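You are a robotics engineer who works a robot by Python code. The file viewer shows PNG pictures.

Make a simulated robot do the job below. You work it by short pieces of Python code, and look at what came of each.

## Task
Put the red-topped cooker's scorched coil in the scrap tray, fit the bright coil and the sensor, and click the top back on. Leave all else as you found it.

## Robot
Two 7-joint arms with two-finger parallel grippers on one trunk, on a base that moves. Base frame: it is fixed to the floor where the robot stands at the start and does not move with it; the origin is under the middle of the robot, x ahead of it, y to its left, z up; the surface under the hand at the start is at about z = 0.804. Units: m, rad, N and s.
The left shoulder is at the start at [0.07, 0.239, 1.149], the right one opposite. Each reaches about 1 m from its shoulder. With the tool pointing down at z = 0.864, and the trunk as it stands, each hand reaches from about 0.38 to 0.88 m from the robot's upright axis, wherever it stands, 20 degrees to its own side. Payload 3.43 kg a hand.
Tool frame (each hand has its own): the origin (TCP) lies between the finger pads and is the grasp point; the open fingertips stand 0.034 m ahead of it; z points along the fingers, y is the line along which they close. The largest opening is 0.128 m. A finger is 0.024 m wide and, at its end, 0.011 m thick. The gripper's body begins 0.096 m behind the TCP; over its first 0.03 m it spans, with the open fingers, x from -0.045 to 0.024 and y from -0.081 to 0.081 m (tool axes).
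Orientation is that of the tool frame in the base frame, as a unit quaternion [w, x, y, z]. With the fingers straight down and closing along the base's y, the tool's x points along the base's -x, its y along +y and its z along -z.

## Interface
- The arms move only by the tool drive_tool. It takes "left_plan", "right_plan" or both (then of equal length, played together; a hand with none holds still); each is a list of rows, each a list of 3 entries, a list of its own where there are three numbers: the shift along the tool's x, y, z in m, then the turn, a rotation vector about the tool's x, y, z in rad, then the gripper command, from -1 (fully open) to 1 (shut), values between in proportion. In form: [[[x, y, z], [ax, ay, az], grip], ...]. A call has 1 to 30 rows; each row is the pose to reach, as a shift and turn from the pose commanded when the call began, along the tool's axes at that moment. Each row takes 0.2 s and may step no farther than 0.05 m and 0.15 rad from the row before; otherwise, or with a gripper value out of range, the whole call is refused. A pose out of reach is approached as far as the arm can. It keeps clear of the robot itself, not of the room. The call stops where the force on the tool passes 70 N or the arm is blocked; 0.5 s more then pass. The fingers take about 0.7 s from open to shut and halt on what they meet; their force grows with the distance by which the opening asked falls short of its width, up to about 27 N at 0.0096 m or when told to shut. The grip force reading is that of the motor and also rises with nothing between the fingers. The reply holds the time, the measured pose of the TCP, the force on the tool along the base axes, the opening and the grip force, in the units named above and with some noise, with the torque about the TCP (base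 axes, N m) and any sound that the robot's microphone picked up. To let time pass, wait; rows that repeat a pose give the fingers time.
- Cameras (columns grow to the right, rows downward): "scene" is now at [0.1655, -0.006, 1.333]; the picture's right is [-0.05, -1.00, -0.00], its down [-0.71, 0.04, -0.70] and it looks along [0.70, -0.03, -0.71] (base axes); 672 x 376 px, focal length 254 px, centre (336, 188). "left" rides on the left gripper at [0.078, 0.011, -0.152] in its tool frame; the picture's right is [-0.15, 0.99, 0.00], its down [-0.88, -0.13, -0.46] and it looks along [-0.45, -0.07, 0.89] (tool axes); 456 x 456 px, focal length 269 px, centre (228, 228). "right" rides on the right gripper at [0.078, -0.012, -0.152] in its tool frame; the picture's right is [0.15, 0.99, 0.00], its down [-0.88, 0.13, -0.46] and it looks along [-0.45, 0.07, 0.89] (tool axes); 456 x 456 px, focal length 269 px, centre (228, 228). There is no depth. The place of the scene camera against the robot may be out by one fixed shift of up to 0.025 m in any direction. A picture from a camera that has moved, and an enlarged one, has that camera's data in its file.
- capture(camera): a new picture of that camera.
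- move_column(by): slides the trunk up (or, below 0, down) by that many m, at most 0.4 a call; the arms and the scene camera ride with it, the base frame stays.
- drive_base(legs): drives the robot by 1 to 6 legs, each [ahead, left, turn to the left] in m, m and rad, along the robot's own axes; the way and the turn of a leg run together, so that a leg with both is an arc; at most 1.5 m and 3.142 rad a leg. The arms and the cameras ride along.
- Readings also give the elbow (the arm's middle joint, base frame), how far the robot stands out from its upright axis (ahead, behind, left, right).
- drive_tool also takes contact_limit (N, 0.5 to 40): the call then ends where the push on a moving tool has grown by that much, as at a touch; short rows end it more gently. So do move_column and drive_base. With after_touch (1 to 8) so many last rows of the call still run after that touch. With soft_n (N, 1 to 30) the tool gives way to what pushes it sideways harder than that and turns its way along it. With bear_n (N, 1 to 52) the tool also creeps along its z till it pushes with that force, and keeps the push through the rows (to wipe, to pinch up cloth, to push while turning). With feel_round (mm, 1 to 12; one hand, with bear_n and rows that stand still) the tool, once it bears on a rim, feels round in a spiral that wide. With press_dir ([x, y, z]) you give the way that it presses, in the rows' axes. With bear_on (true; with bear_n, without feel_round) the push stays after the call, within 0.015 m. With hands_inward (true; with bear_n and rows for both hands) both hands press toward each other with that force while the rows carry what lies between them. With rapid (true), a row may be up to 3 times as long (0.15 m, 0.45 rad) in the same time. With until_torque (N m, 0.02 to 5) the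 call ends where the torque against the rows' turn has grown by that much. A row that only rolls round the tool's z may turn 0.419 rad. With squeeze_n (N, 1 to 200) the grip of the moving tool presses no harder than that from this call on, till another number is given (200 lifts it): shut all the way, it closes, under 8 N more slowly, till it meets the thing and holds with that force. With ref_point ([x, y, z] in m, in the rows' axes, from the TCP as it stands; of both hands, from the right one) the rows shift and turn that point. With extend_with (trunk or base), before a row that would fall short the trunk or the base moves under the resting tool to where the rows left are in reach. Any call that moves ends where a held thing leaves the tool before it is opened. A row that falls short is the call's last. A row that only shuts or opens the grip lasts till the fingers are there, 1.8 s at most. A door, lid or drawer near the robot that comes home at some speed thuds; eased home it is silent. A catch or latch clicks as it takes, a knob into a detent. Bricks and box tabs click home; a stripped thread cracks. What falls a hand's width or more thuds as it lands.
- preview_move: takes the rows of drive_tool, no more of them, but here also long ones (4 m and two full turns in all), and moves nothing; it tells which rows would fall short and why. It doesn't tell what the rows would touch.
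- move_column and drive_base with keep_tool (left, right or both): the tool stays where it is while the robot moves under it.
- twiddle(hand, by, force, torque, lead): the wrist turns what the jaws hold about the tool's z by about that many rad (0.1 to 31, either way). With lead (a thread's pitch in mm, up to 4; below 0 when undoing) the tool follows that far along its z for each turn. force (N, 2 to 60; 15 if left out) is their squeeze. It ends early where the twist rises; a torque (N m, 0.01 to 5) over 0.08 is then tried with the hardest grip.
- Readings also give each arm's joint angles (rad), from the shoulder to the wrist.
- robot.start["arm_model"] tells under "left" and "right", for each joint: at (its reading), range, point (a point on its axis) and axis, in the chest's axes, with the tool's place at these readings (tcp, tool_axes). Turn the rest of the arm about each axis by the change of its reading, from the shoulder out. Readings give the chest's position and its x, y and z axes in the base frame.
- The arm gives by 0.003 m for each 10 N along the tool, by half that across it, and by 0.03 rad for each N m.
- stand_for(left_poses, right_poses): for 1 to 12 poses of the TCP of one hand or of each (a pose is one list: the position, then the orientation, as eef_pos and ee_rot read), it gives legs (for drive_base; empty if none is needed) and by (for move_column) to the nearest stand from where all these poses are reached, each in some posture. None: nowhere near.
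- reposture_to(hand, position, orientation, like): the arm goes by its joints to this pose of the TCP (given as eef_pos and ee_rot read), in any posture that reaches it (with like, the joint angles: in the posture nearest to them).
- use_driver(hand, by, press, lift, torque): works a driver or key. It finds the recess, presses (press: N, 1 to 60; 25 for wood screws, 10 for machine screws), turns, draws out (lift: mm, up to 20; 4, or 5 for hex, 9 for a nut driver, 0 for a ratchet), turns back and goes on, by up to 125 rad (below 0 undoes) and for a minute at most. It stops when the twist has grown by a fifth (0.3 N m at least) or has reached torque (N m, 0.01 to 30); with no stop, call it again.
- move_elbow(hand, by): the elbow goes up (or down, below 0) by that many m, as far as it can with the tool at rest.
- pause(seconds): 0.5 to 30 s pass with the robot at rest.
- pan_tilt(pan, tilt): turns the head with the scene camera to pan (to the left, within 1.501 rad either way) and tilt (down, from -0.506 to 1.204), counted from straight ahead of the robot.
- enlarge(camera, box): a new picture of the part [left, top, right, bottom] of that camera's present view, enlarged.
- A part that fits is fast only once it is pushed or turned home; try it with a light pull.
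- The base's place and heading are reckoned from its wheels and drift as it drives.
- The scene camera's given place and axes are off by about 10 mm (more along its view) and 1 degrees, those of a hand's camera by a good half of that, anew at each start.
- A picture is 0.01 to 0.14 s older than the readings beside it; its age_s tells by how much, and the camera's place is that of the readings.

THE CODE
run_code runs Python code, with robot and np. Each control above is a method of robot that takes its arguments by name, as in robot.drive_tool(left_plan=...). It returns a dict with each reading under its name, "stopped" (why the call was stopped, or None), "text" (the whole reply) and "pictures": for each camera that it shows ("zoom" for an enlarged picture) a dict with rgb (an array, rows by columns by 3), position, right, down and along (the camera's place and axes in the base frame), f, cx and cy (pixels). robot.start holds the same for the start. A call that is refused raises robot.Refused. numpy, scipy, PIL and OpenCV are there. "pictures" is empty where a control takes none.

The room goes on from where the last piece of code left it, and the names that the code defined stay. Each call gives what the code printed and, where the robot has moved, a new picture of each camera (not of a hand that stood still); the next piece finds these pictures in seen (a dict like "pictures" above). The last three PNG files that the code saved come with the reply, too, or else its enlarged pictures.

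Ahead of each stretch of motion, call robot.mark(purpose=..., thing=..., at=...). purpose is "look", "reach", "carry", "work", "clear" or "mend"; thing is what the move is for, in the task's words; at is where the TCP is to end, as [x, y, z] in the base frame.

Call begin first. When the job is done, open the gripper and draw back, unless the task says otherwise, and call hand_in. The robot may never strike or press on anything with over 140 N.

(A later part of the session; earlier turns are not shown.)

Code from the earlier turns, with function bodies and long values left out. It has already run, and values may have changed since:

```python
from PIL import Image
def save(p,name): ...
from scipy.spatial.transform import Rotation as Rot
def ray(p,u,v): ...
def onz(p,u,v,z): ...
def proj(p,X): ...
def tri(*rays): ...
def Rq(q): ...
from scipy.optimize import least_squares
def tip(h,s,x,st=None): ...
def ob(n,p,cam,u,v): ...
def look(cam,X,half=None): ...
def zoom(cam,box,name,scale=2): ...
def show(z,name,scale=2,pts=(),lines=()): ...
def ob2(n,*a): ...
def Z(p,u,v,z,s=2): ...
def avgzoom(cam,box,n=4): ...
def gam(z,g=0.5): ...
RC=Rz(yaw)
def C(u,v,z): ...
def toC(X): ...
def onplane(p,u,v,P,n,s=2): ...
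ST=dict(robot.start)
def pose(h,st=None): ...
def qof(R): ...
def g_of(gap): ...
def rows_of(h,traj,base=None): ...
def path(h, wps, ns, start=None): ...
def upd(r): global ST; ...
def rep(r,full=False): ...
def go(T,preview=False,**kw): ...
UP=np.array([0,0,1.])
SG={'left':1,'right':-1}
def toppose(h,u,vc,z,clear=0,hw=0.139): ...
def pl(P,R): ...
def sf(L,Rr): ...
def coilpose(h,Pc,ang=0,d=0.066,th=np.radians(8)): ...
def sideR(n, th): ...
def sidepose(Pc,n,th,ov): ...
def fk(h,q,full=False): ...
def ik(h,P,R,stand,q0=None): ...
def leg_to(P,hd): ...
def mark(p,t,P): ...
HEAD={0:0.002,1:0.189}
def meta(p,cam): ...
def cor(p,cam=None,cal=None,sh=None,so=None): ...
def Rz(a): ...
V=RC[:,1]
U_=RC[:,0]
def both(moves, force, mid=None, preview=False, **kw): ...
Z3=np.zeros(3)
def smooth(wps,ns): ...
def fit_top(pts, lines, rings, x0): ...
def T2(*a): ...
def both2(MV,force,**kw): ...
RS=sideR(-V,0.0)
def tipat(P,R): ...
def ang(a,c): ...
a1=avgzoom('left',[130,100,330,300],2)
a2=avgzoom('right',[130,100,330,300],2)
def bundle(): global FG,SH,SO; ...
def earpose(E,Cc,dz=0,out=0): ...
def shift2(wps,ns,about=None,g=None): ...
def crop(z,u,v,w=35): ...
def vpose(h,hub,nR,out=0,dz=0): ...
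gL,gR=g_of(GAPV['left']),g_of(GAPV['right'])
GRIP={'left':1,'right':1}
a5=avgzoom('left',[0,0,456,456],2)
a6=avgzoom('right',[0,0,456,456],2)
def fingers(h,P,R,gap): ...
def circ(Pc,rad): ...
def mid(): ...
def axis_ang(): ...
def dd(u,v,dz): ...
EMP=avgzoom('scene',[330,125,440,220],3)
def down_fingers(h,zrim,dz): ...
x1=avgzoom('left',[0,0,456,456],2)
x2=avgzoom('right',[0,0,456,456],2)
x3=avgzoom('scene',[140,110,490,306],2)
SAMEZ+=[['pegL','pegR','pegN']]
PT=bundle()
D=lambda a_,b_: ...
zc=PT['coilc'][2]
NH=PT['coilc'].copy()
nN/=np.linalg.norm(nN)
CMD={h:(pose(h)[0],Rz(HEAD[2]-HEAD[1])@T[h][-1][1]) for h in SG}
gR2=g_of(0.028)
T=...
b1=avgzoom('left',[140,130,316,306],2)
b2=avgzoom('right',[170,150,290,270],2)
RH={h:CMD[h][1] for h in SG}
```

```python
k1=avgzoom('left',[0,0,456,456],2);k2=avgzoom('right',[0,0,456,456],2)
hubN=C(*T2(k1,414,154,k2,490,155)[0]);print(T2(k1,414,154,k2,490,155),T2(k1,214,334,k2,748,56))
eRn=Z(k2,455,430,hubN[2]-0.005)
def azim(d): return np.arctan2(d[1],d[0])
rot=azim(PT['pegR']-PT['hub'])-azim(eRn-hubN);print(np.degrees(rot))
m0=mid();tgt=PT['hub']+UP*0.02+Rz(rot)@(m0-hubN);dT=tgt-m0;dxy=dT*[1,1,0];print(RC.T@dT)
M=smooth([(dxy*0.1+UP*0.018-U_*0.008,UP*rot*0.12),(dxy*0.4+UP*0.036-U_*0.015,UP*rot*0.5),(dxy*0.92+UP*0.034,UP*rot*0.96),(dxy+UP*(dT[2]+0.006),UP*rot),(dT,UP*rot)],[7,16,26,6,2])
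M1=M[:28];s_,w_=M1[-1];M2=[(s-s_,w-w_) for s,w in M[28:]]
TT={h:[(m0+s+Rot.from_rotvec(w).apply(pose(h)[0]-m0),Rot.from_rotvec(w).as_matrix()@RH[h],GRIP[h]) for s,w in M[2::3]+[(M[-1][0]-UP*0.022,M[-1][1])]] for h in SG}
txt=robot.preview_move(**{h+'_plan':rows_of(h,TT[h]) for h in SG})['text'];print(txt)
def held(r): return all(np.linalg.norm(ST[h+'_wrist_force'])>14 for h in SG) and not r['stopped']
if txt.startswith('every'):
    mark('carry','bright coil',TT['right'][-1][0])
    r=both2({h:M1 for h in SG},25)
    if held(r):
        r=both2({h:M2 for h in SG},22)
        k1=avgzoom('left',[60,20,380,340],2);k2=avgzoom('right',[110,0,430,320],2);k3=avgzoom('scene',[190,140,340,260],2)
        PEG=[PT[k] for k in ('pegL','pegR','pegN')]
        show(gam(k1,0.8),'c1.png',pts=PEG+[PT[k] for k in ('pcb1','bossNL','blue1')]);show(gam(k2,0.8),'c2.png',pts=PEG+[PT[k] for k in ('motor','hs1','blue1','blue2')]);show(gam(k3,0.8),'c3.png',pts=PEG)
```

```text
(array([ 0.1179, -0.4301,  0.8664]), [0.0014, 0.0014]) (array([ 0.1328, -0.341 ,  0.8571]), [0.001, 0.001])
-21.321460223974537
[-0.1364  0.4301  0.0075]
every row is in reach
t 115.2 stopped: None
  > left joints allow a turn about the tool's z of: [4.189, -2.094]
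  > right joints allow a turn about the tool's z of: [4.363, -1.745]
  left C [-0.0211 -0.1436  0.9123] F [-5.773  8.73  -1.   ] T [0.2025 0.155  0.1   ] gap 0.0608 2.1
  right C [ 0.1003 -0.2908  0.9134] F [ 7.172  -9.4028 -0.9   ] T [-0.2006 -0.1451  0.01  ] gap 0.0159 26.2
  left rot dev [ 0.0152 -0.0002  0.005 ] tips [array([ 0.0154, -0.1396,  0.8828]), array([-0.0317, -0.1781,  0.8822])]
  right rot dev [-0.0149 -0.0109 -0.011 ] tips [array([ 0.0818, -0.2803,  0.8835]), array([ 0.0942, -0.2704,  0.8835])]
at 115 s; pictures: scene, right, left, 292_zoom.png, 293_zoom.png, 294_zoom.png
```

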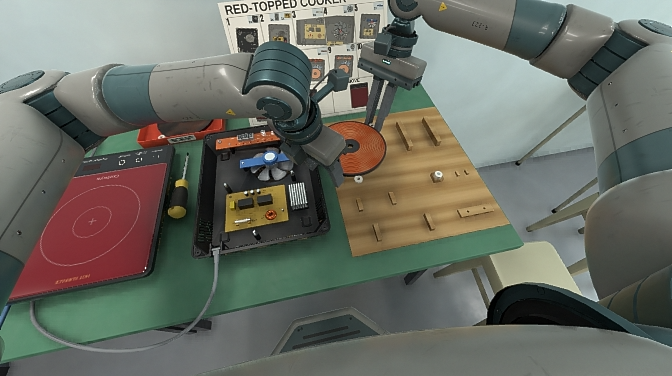

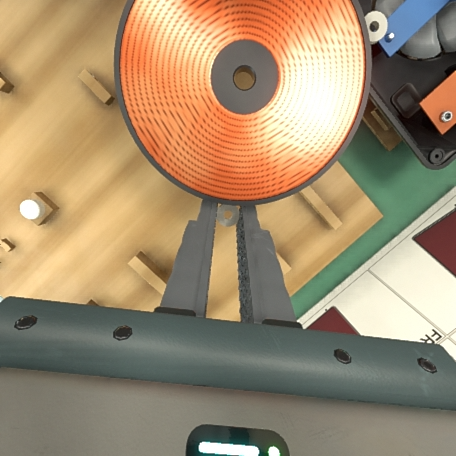

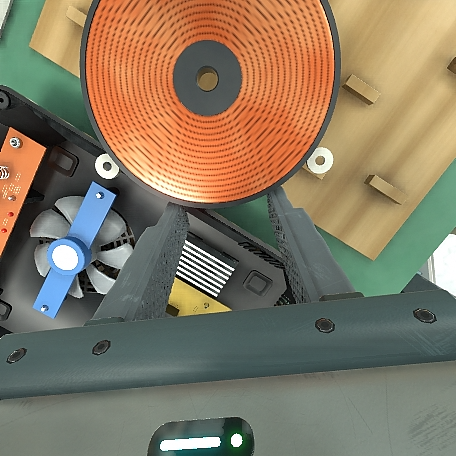

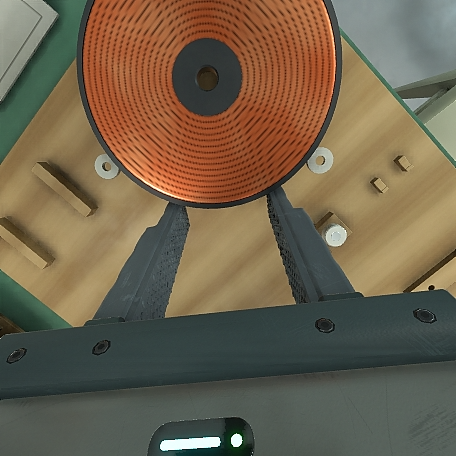

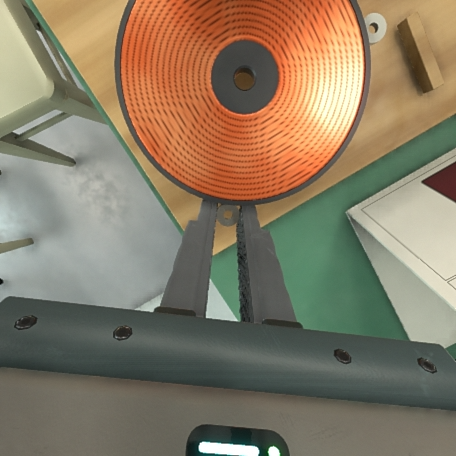

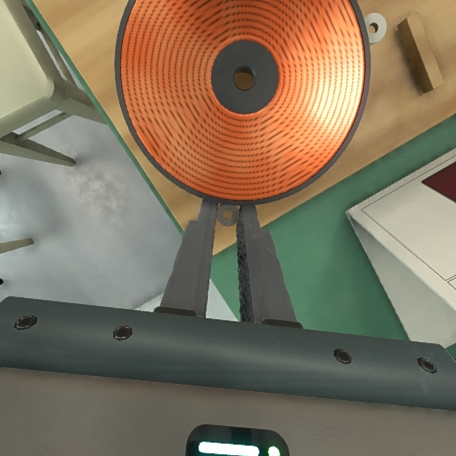

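```python
TOPV=avgzoom('scene',[0,135,200,310],2);TOPV['stand']=2
r=both2({h:[(Z3,Z3)]*2 for h in SG},30)
dT=tgt-mid();dxy=dT*[1,1,0];rr=M2[-1][1]
M=smooth([(dxy*0.08,rr*0.08),(dxy*0.9,rr*0.92),(dT,rr)],[3,21,6])
r=both2({h:M for h in SG},28)
k1=avgzoom('left',[60,20,380,340],2);k2=avgzoom('right',[110,0,430,320],2);k3=avgzoom('scene',[190,140,340,260],2)
PEG=[PT[k] for k in ('pegL','pegR','pegN')]
show(gam(k1,0.8),'c1.png',pts=PEG+[PT[k] for k in ('pcb1','bossNL','blue1')]);show(gam(k2,0.8),'c2.png',pts=PEG+[PT[k] for k in ('motor','hs1','blue1','blue2')]);show(gam(k3,0.8),'c3.png',pts=PEG)
```

```text
t 115.9 stopped: None
  > left joints allow a turn about the tool's z of: [4.014, -2.094]
  > right joints allow a turn about the tool's z of: [4.189, -1.745]
  left C [-0.0208 -0.1443  0.9115] F [-17.8225  23.5374  -1.8   ] T [0.5625 0.4429 0.08  ] gap 0.0605 1.5
  right C [ 0.1001 -0.2907  0.9154] F [ 17.1721 -23.2103   0.1   ] T [-0.512  -0.3914  0.14  ] gap 0.0159 26.9
  left rot dev [0.0259 0.0099 0.0055] tips [array([ 0.0152, -0.14  ,  0.8817]), array([-0.0316, -0.1784,  0.8812])]
  right rot dev [-0.0272 -0.02   -0.0102] tips [array([ 0.0819, -0.2805,  0.8852]), array([ 0.0943, -0.2706,  0.8852])]
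t 122.4 stopped: None
  > left joints allow a turn about the tool's z of: [3.665, -2.443]
  > right joints allow a turn about the tool's z of: [3.665, -2.269]
  left C [-0.0648  0.0803  0.8846] F [-11.6816  25.3233  -0.2   ] T [0.5873 0.3058 0.38  ] gap 0.0607 1.8
  right C [ 0.0362 -0.0822  0.8856] F [ 12.7387 -25.1169  -0.5   ] T [-0.5462 -0.3034  0.17  ] gap 0.0161 26.9
  left rot dev [0.0304 0.0116 0.0201] tips [array([-0.0286,  0.0799,  0.8546]), array([-0.0802,  0.0479,  0.8542])]
  right rot dev [-0.033  -0.0129 -0.0062] tips [array([ 0.0194, -0.0697,  0.8554]), array([ 0.0333, -0.0616,  0.8553])]
at 122 s; pictures: scene, right, left, c1.png, c2.png, c3.png
```

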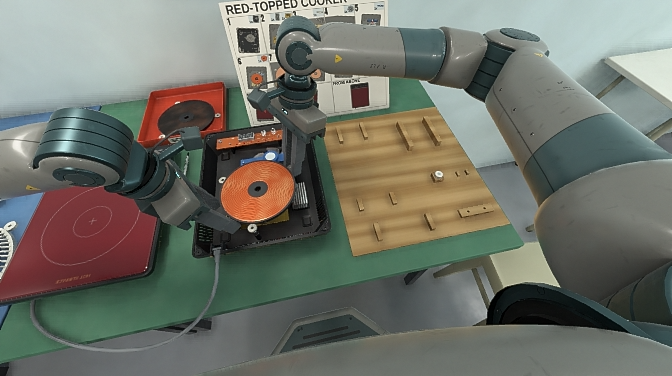

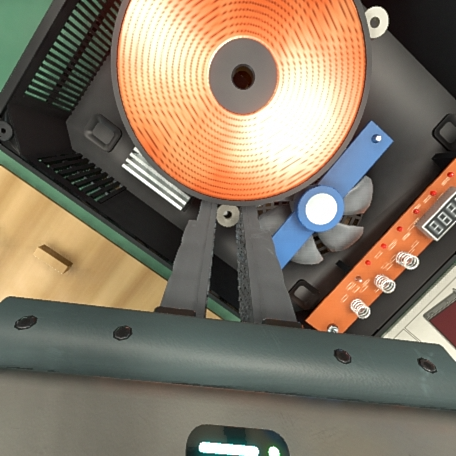

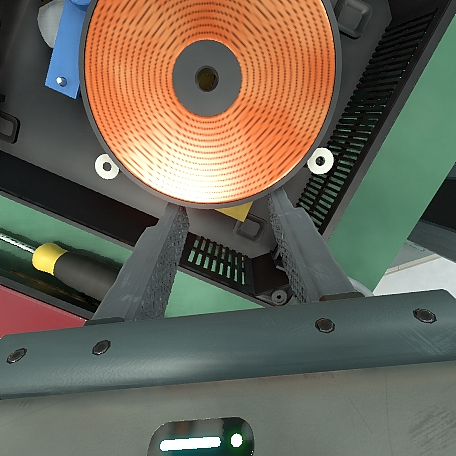

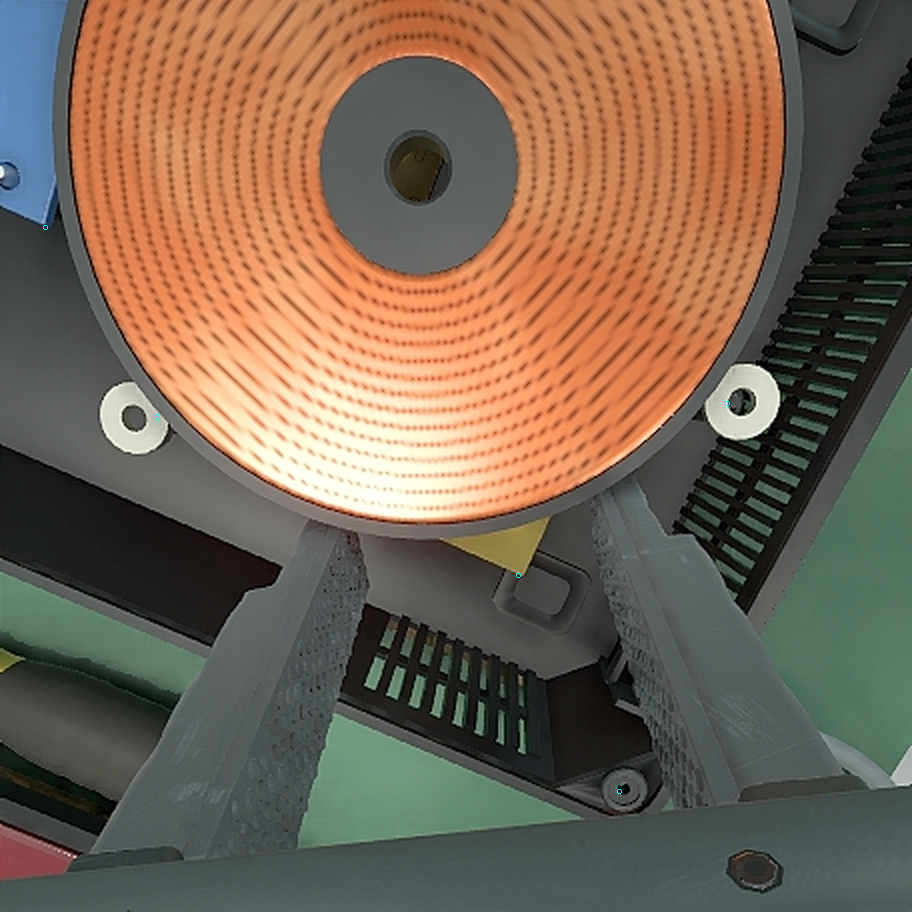

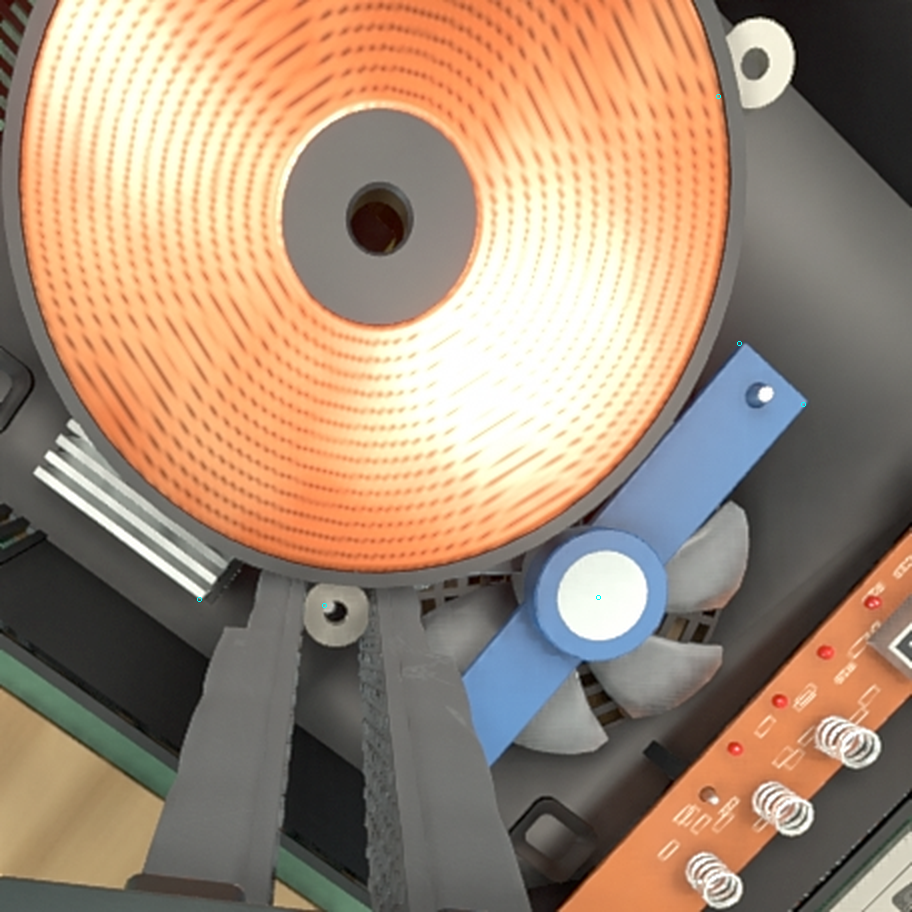

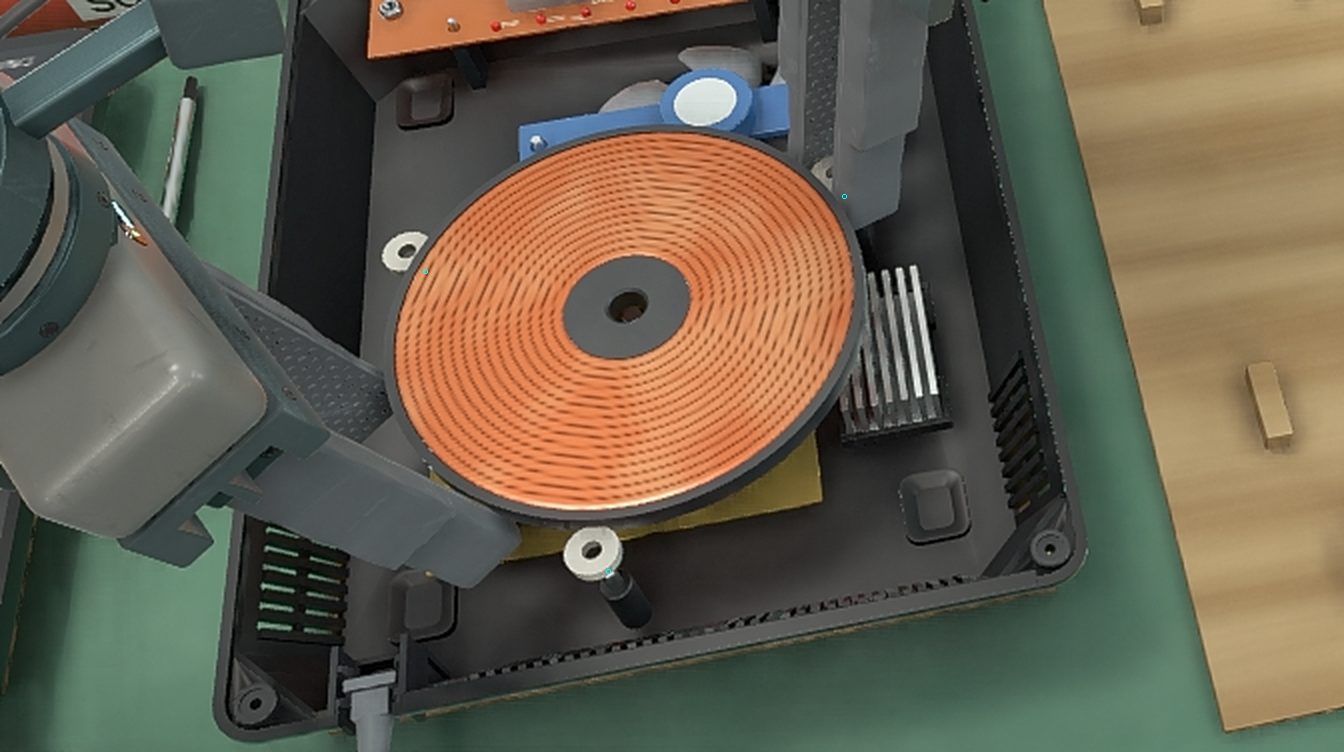

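```python
def pnp(p,marks):
    q=cor(p);R0=np.array([q['right'],q['down'],q['along']]).T
    def mk(x):
        o=dict(q);o['position']=q['position']+x[3:];o['right'],o['down'],o['along']=(R0@Rot.from_rotvec(x[:3]).as_matrix()).T;return o
    def f(x): o=mk(x);return np.r_[np.concatenate([(proj(o,PT[n])-[u/2,v/2])/p['f']/0.0015 for n,u,v in marks]),x[:3]/0.004,x[3:]/0.0015]
    s=least_squares(f,np.zeros(6));print(p['cam'],s.x,s.fun[:-6].round(1));return mk(s.x)
K1=pnp(k1,[('pcb1',527,574),('bossNL',624.5,790),('blue1',47,227)])
K2=pnp(k2,[('motor',602,595),('hs1',204,598),('blue1',744,343),('blue2',806,401),('led1',873,602)])
K3=pnp(k3,[('bossNL',256,705),('bossNR',1050,549),('motor',705,100),('hs1',917,266),('scrL',390,9)])
def T3(*a): X,e=tri(*[ray(a[i],a[i+1]/2,a[i+2]/2) for i in range(0,len(a),3)]);return X,e
res={'hub':T3(K1,419,167,K2,380,217.5,K3,627,305.5),'pegL':T3(K1,134.5,417.5,K2,755,62,K3,407,251),'pegN':T3(K1,742,402,K3,592,550),'pegR':T3(K2,335.5,614.5,K3,834,175)}
for k,(X,e) in res.items(): print(k,toC(X),'to go',RC.T@(PT[k]-X),e)
zE=0.8645
print(RC.T@(PT['pegL']-onz(K1,134.5/2,417.5/2,zE)),RC.T@(PT['pegN']-onz(K1,371,201,zE)),RC.T@(PT['pegR']-onz(K2,335.5/2,614.5/2,zE)))
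```

```text
left [-0.0027 -0.0022  0.004   0.0008  0.0005 -0.0008] [-2.7  0.2  1.4  0.3  0.9 -0.5]
right [-0.0303  0.0818 -0.0643 -0.0141 -0.0106  0.0039] [-13.5   8.9  -2.  -16.2  -9.   28.3 -17.7  31.9  40.9 -55.2]
scene [-0.      0.0009  0.0009  0.0003  0.0002 -0.0003] [-0.   0.2 -0.1 -0.1  0.4  1.  -0.7 -0.6  0.4 -0.5]
hub [-0.0198  0.0002  0.8761] to go [ 0.0023  0.001  -0.0222] [0.0037, 0.0048, 0.0013]
pegL [0.0167 0.0737 0.8822] to go [ 0.0106  0.0048 -0.0282] [0.0041, 0.0033, 0.0008]
pegN [-0.1035  0.0174  0.8679] to go [-0.0016 -0.0009 -0.0138] [0.0002, 0.0002]
pegR [ 0.0321 -0.0743  0.865 ] to go [-0.0026 -0.0001 -0.0111] [0.0015, 0.0015]
[-0.0015 -0.001  -0.0105] [-0.0007 -0.0007 -0.0104] [-0.0032  0.0014 -0.0106]
at 122 s; pictures: none, as the robot has not moved
```

```python
K2=pnp(k2,[('motor',602,595),('hs1',204,598),('blue1',744,343),('blue2',806,401),('led6',736,748)])
res={'hub':T3(K1,419,167,K2,380,217.5,K3,627,305.5),'pegL':T3(K1,134.5,417.5,K2,755,62,K3,407,251),'pegN':T3(K1,742,402,K3,592,550),'pegR':T3(K2,335.5,614.5,K3,834,175)}
for k,(X,e) in res.items(): print(k,toC(X),'to go',RC.T@(PT[k]-X),e)
zE=0.866
print(RC.T@(PT['pegL']-onz(K1,134.5/2,417.5/2,zE)),RC.T@(PT['pegN']-onz(K1,371,201,zE)),RC.T@(PT['pegR']-onz(K2,335.5/2,614.5/2,zE)))
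kk=avgzoom('right',[198,185,258,245],2);show(kk,'c1.png')
```

```text
right [ 0.0006 -0.0012  0.0018 -0.0002 -0.0011  0.0004] [ 0.5  0.4  0.2 -0.  -1.1 -1.2  1.2  0.8 -0.9  0.1]
hub [-0.0165  0.002   0.8731] to go [-0.001  -0.0009 -0.0191] [0.0002, 0.0001, 0.0002]
pegL [0.0273 0.0789 0.8677] to go [-0.     -0.0004 -0.0138] [0.0001, 0.0001, 0.0002]
pegN [-0.1035  0.0174  0.8679] to go [-0.0016 -0.0009 -0.0138] [0.0002, 0.0002]
pegR [ 0.031  -0.0734  0.8659] to go [-0.0015 -0.001  -0.012 ] [0.0006, 0.0006]
[-0.0009 -0.0007 -0.012 ] [-0.001  -0.0009 -0.0119] [-0.0017 -0.0004 -0.0121]
at 122 s; pictures: c1.png
```

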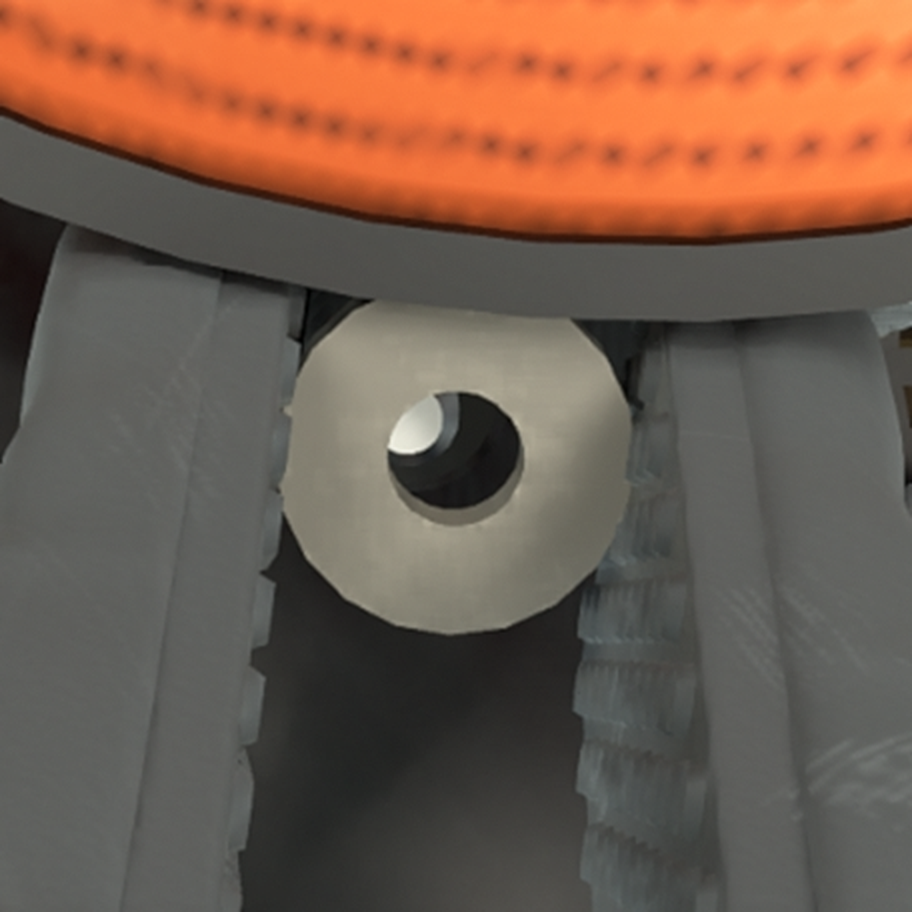

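```python
print('pegR seen',RC.T@(Z(kk,408,420,0.854)-Z(kk,456,458,0.867)))
for h in SG: CMD[h]=(pose(h)[0],RH[h])
d_=RC@np.array([-0.0012,-0.0008,0])
mark('carry','bright coil',pose('right')[0]+d_-UP*0.019)
r=go(shift2([(d_-UP*0.005,-UP*0.006),(d_-UP*0.0115,-UP*0.006)],[3,4],about=mid()),contact_limit=6)
def earsview():
    ims=[avgzoom('left',[76,137,136,197],2),avgzoom('left',[291,131,351,191],2),avgzoom('right',[198,185,258,245],2)]
    Image.fromarray(np.hstack([i['rgb'] for i in ims])).save('c1.png')
    k3=avgzoom('scene',[195,145,325,250],2);show(gam(k3,0.8),'c2.png');return ims+[k3]
ev=earsview()
```

```text
pegR seen [-0.0014 -0.0016 -0.013 ]
t 124.2 stopped: None
  > left joints allow a turn about the tool's z of: [3.665, -2.443]
  > right joints allow a turn about the tool's z of: [3.665, -2.269]
  left C [-0.0652  0.08    0.8738] F [-11.163   26.4463  -1.2   ] T [0.5897 0.2646 0.46  ] gap 0.0608 2.1
  right C [ 0.0341 -0.0813  0.8739] F [ 11.602  -25.2064  -2.5   ] T [-0.6468 -0.2436  0.25  ] gap 0.0161 27.2
at 124 s; pictures: scene, right, left, c1.png, c2.png
```

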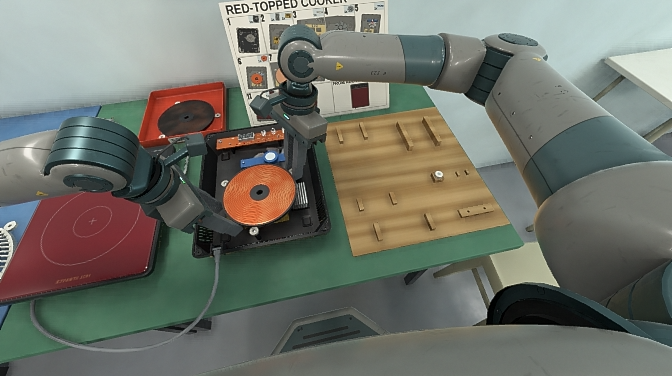

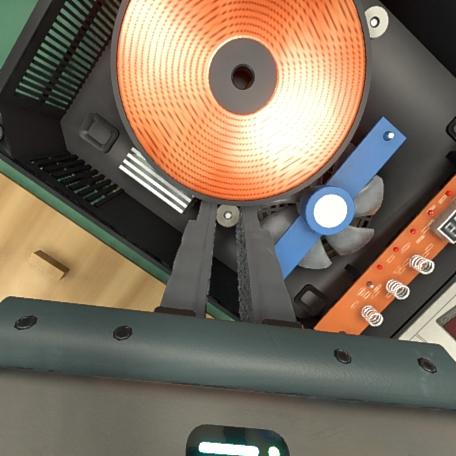

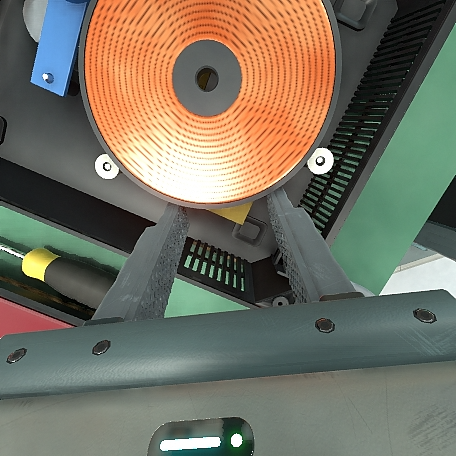

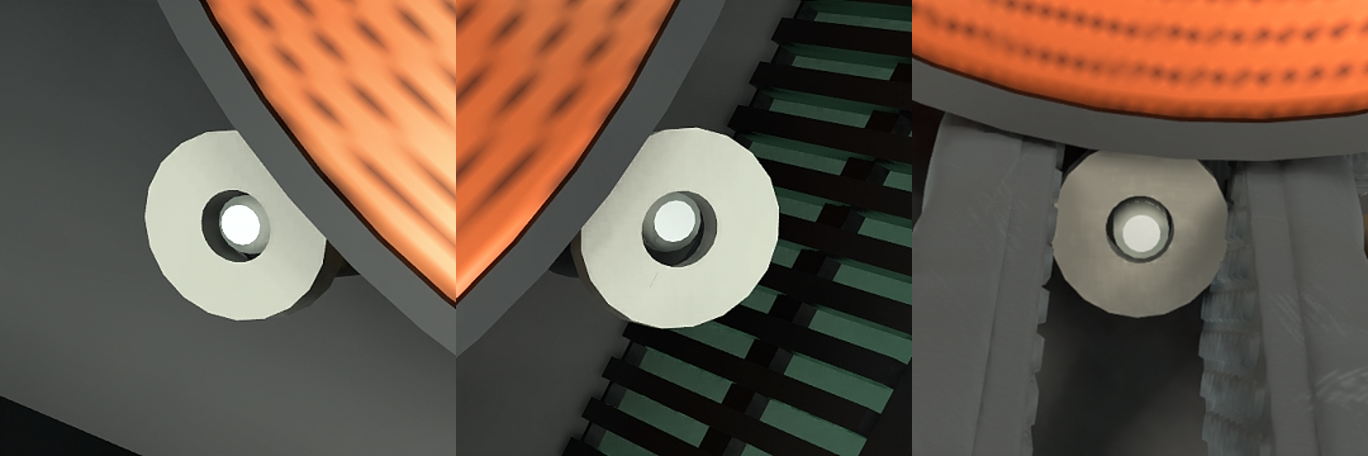

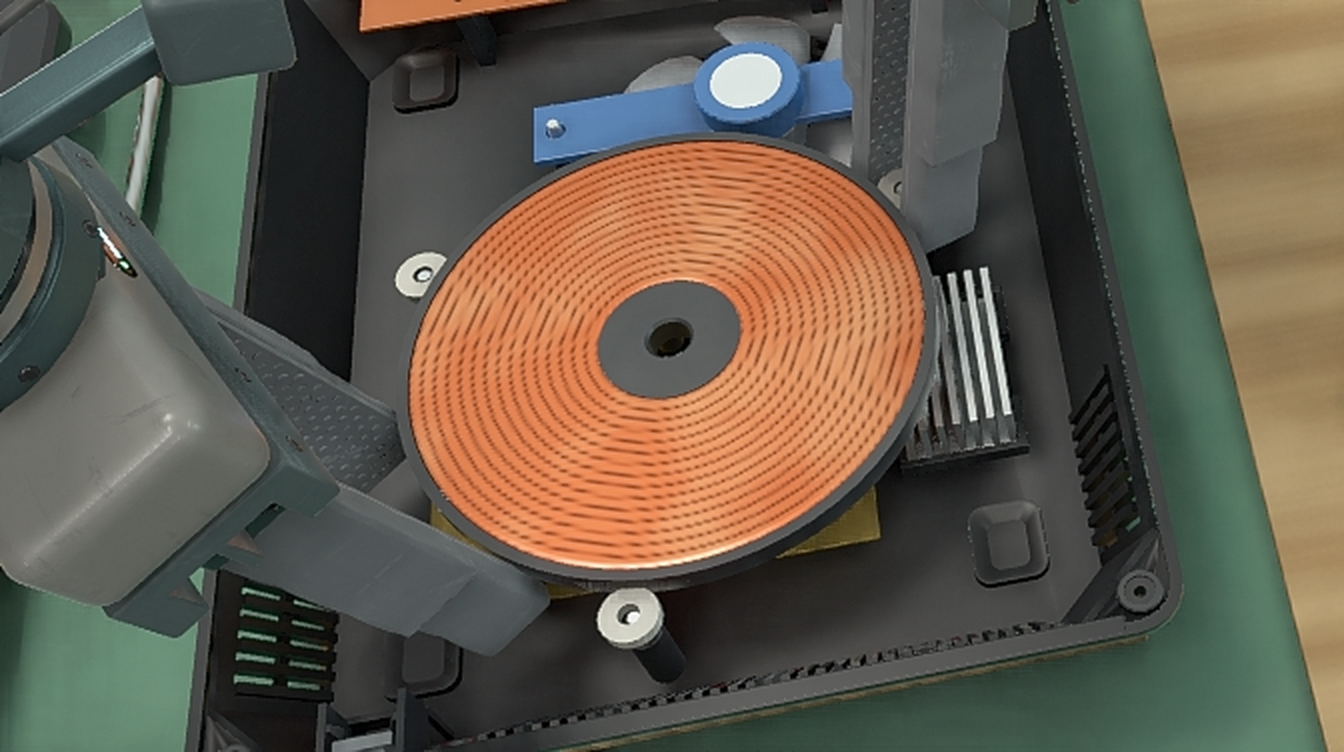

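```python
mark('work','bright coil',pose('right')[0]-UP*0.008)
r=go(shift2([(-UP*0.011,Z3)],[7]),contact_limit=9)
ev=earsview()
```

```text
t 126.0 stopped: stopped in row 7 (right hand): the force on the tool changed by as much as was asked; the commanded pose now lies on the row's line, as far along as the tool got
  > left joints allow a turn about the tool's z of: [3.665, -2.443]
  > right joints allow a turn about the tool's z of: [3.665, -2.269]
  > stopped in row 7 (right hand): the force on the tool changed by as much as was asked; the commanded pose now lies on the row's line, as far along as the tool got
  left C [-0.0647  0.0797  0.8664] F [-2.3442  1.0558 -1.8   ] T [ 0.029   0.0454 -0.01  ] gap 0.0603 1.4
  right C [ 0.0348 -0.0837  0.8678] F [-0.3084 -0.5522  0.1   ] T [-0.0337  0.0369  0.05  ] gap 0.0161 27.3
at 126 s; pictures: scene, right, left, c1.png, c2.png
```

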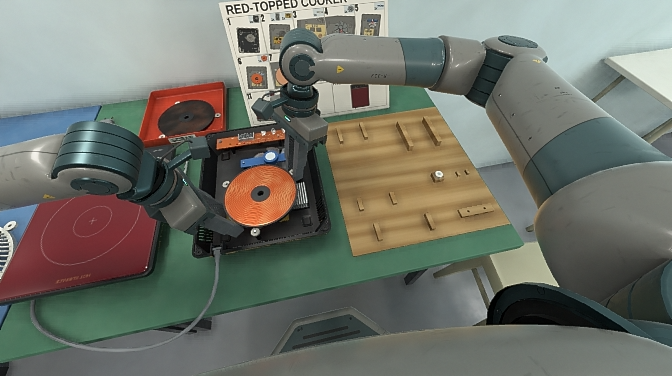

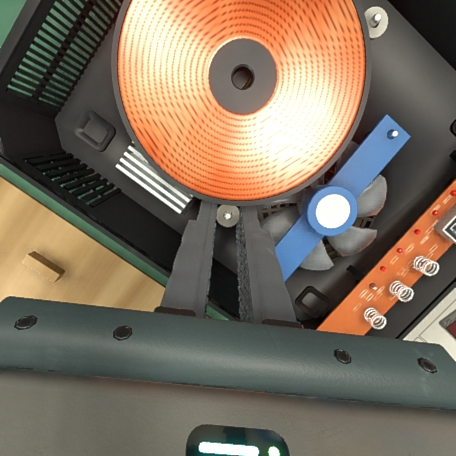

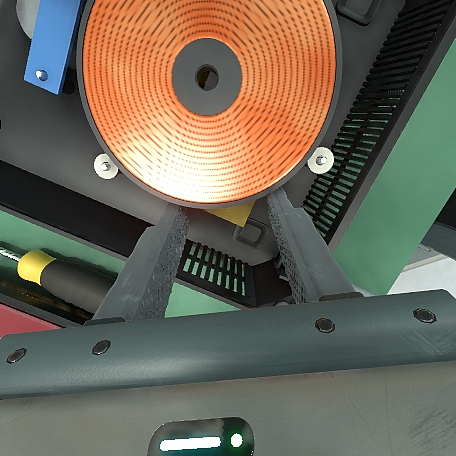

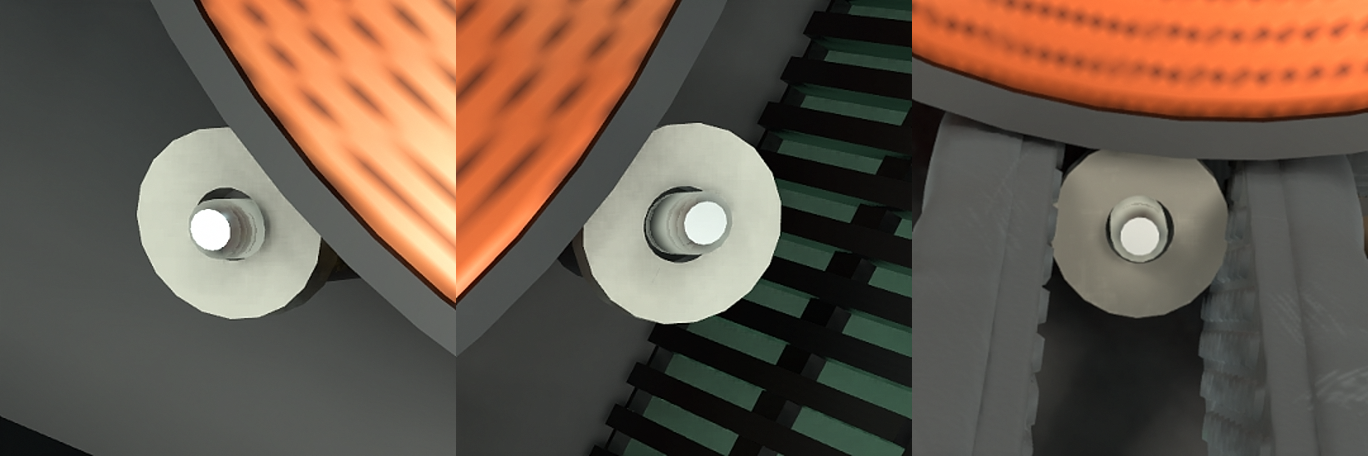

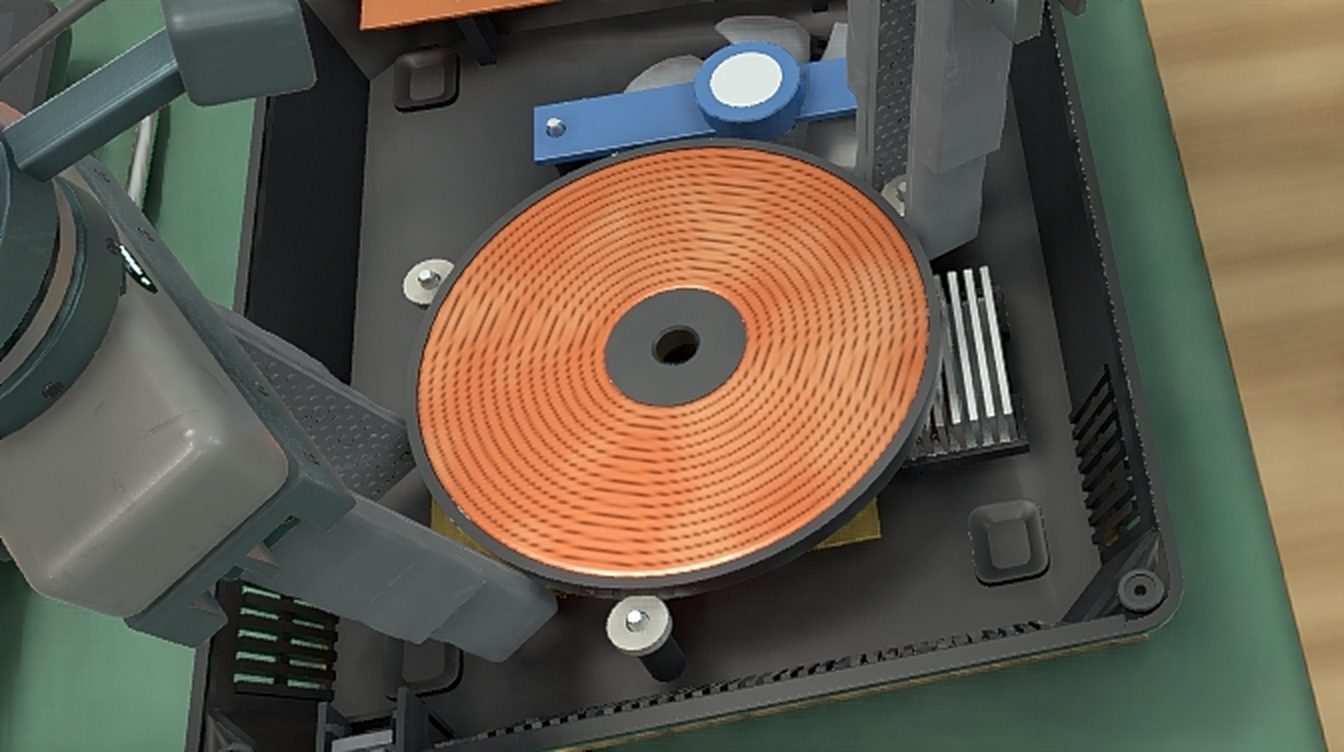

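```python
CMD={h:pose(h) for h in SG}
nR=PT['pegR']-PT['hub'];nR[2]=0;nR/=np.linalg.norm(nR)
(Pl,Rl),(Pr,Rr_)=CMD['left'],CMD['right'];g24=g_of(0.024)
T={'right':[(Pr,Rr_,g24)],'left':[(Pl,Rl,gL)]};GRIP['right']=g24
Ps=tipat(PT['sens2']*[1,1,0]+UP*0.85,RS)
TH=np.radians(14)
T['right']+=path('right',[(Pr+nR*0.007+UP*0.002,Rr_,g24),(Pr+nR*0.012+UP*0.04,Rr_,g24),(C(0.0,-0.24,0.925),Rot.from_rotvec(0.5*Rot.from_matrix(RS@Rr_.T).as_rotvec()).as_matrix()@Rr_,g_of(0.03)),(Ps,RS,g_of(0.032))],[3,4,6,7])
T['left']+=path('left',[(Pl-nR*0.008+UP*0.002,Rl,gL),(Pl-nR*0.012+UP*0.04,Rl,gL),(C(-0.01,0.32,0.92),sideR(Rz(0.25)@V,TH),g_of(0.1)),(*toppose('left',0.04,0.36,0.875,0.006,0.14),-1)],[3,4,6,7])
go(T,preview=True)
mark('clear','bright coil',Pr+UP*0.04)
r=go(T)
sA=avgzoom('right',[170,150,290,270],2);show(sA,'c1.png',pts=[PT['sens2']])
k4=avgzoom('scene',[195,145,325,250],2);show(gam(k4,0.8),'c2.png',pts=[PT[k] for k in ('hub','earL','earR','earN','motor','bossNR')])
```

```text
left hand would fall short: row 5, 6, 7, 8, 9 (row 5: joint 4 at its end (1 is at the shoulder); short by 0.007 m and 0.0 rad; another posture of the arm reaches the last pose; with extend_with the robot looks for a place from which the rows are in reach)
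Traceback (most recent call last):
  File "code67", line 12, in <module>
    r=go(T)
  File "code12", line 36, in go
    r=robot.drive_tool(**a,**kw);rep(r)
Refused: row 12 steps farther than a row can; nothing moved
at 126 s; pictures: scene
```

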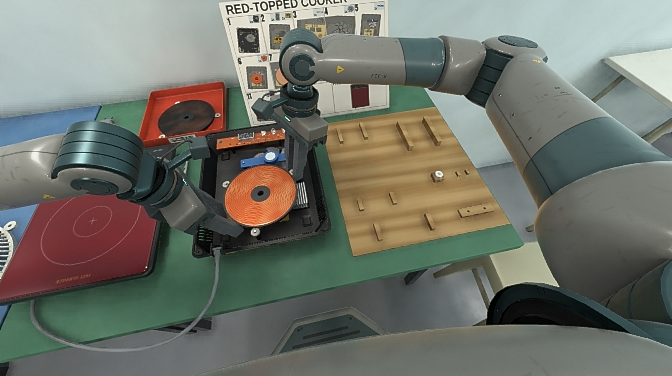

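```python
g80=g_of(0.08)
T={'right':[(Pr,Rr_,g24)],'left':[(Pl,Rl,g80)]};GRIP['right']=g24;GRIP['left']=g80
T['right']+=path('right',[(Pr+nR*0.007+UP*0.002,Rr_,g24),(Pr+nR*0.012+UP*0.04,Rr_,g24),(C(0.0,-0.24,0.925),Rot.from_rotvec(0.5*Rot.from_matrix(RS@Rr_.T).as_rotvec()).as_matrix()@Rr_,g_of(0.03)),(Ps,RS,g_of(0.032))],[3,4,7,7])
T['left']+=path('left',[(Pl-nR*0.002+UP*0.003,sideR(-nR,np.radians(13)),g80),(Pl-nR*0.004+UP*0.04,sideR(Rz(-0.03)@-nR,np.radians(10)),g80),(C(0.01,0.3,0.92),sideR(Rz(0.2)@V,np.radians(12)),g_of(0.11)),(*toppose('left',0.04,0.36,0.875,0.006,0.14),-1)],[3,4,7,7])
def okgo(T,**kw):
    txt=robot.preview_move(**{h+'_plan':rows_of(h,T[h]) for h in T})['text'];print(txt)
    assert txt.startswith('every')
    return go(T,**kw)
mark('reach','sensor',Ps)
r=okgo(T)
sA=avgzoom('right',[170,150,290,270],2);show(sA,'c1.png',pts=[PT['sens2']])
k4=avgzoom('scene',[195,145,325,250],2);show(gam(k4,0.8),'c2.png',pts=[PT[k] for k in ('hub','earL','earR','earN','motor','bossNR')])
```

```text
every row is in reach
t 132.0 stopped: None
  > left joints allow a turn about the tool's z of: [1.396, -4.363]
  > right joints allow a turn about the tool's z of: [3.491, -2.443]
  left C [0.0404 0.524  0.8956] F [-0.1119 -0.5895 -0.1   ] T [ 0.0388  0.0435 -0.01  ] gap 0.1277 0.0
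  right C [-0.031  -0.4233  0.8843] F [ 0.3557 -0.2711  0.8   ] T [ 0.0098 -0.0019  0.02  ] gap 0.0301 0.1
at 132 s; pictures: scene, right, left, c1.png, c2.png
```

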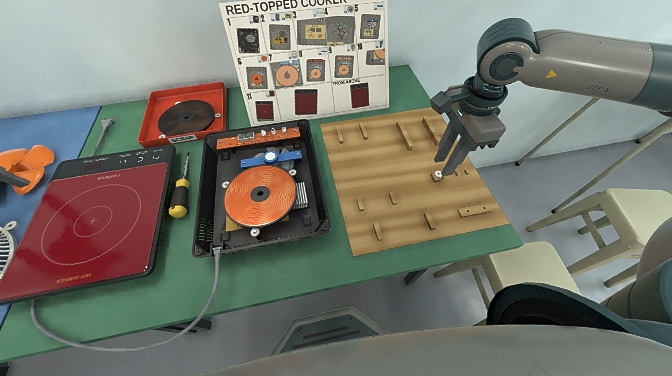

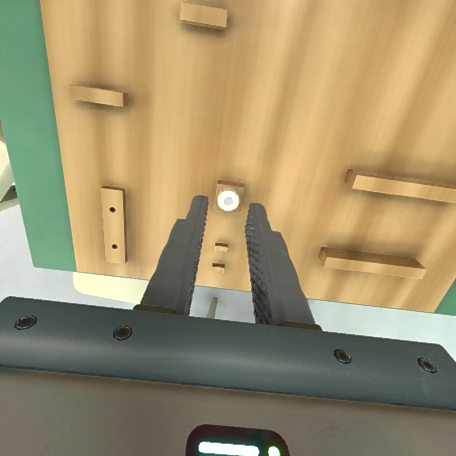

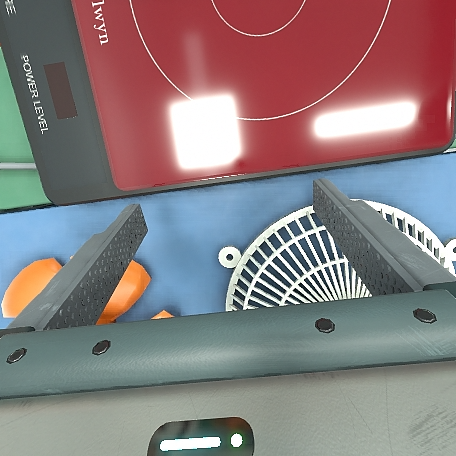

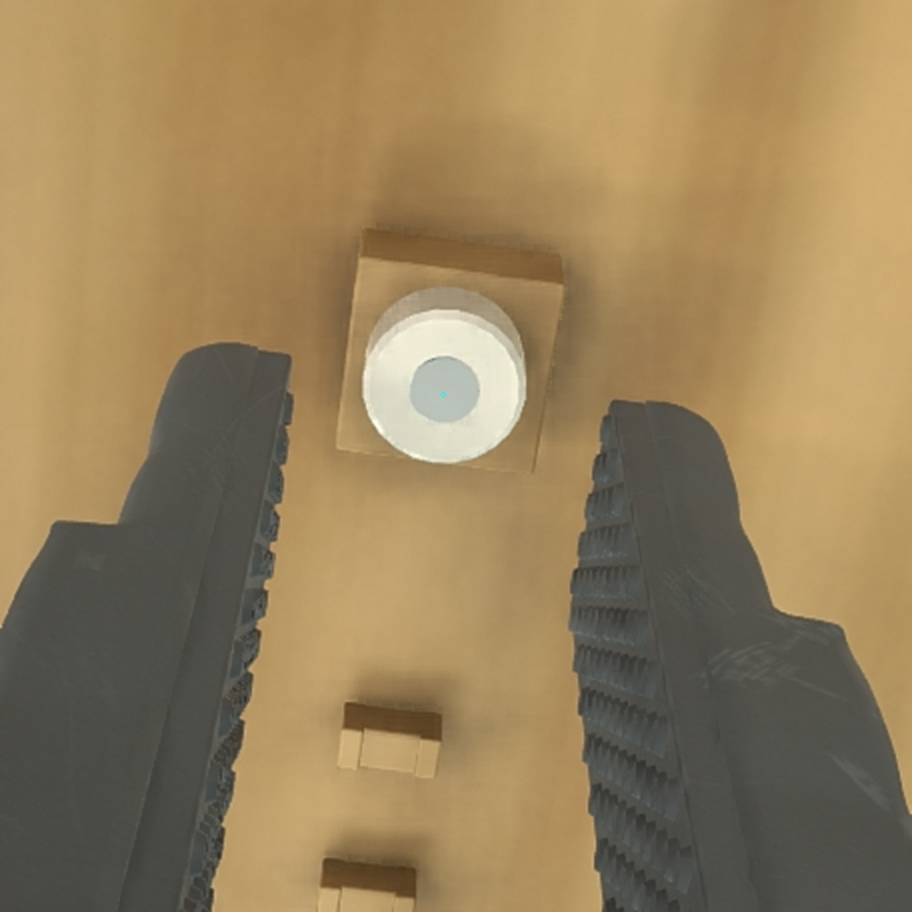

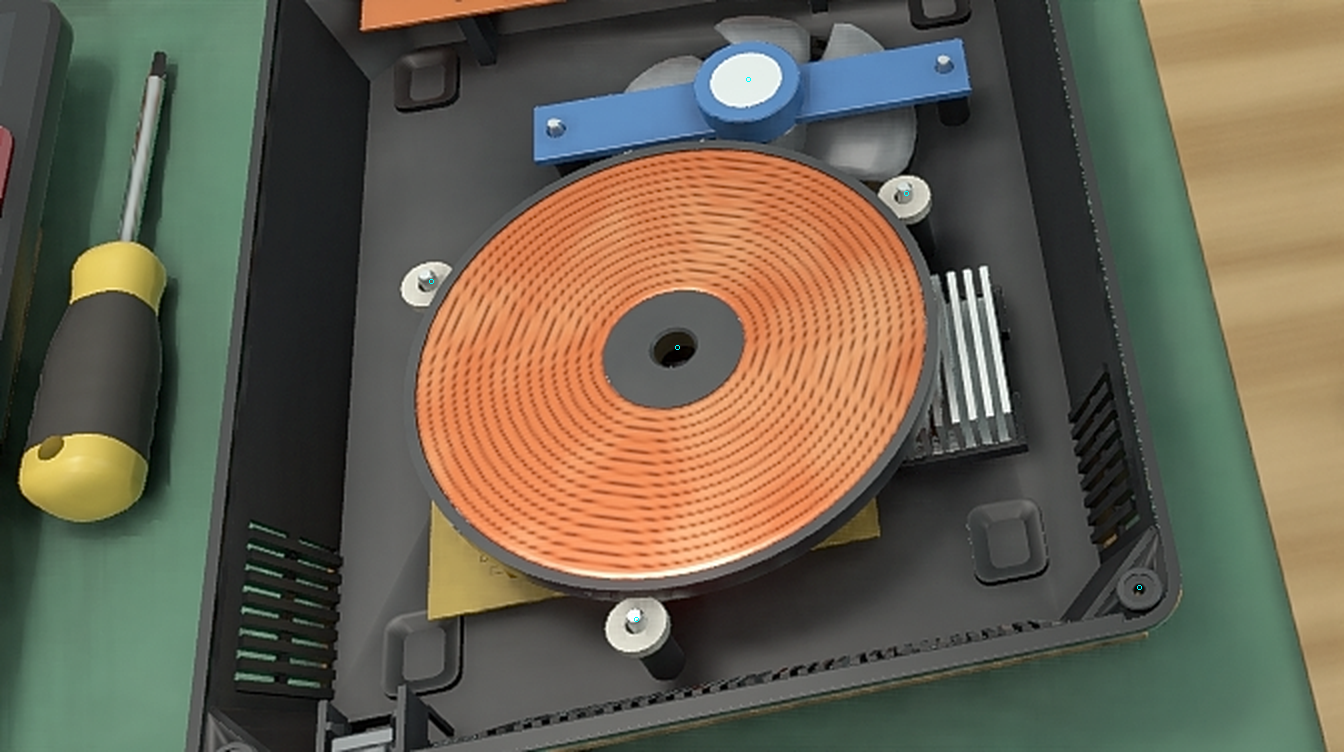

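```python
Sx=Z(sA,445,389,0.8264);print(toC(Sx))
CMD['right']=(pose('right')[0],RS)
Pg=tipat(Sx*[1,1,0]+UP*0.8192,RS)
mark('reach','sensor',Pg)
T={'right':path('right',[(Pg,RS,g_of(0.028))],[6])};T['right'].append((Pg,RS,1))
r=go(T)
if 0.014<ST['right_finger_gap']<0.02:
    SG2=pose('right')
    Ph=tipat(C(-0.0175,0.0018,0.882),RS)
    mark('carry','sensor',Ph-UP*0.026)
    r=okgo({'right':path('right',[(Pg+UP*0.02,RS,1),(tipat(C(-0.028,-0.35,0.89),RS),RS,1),(Ph+UP*0.015-V*0.04,RS,1),(Ph,RS,1)],[3,4,10,4])})
    sB=avgzoom('right',[170,150,290,270],2);show(sB,'c1.png',pts=[PT['hub']])
    sC=avgzoom('scene',[225,160,295,210],2);show(sC,'c2.png',pts=[PT['hub']])
```

```text
[-0.031  -0.4215  0.8264]
t 134.1 stopped: None
  > right joints allow a turn about the tool's z of: [3.491, -2.443]
  left C [0.0403 0.524  0.8956] F [-0.6504  0.3271 -0.9   ] T [-0.0098  0.0019  0.    ] gap 0.1277 0.2
  right C [-0.032  -0.4208  0.8533] F [-0.1169 -0.0796  0.4   ] T [0.0037 0.0196 0.02  ] gap 0.0173 27.3
every row is in reach
t 139.6 stopped: None
  > right joints allow a turn about the tool's z of: [2.793, -3.142]
  left C [0.0404 0.5244 0.8953] F [-0.1778  0.1355 -0.1   ] T [-0.008   0.0117 -0.03  ] gap 0.1277 0.2
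  right C [-0.0187  0.0026  0.9142] F [-0.5658 -0.2997  0.2   ] T [0.0019 0.0098 0.    ] gap 0.0173 27.0
at 140 s; pictures: scene, right, c1.png, c2.png
```

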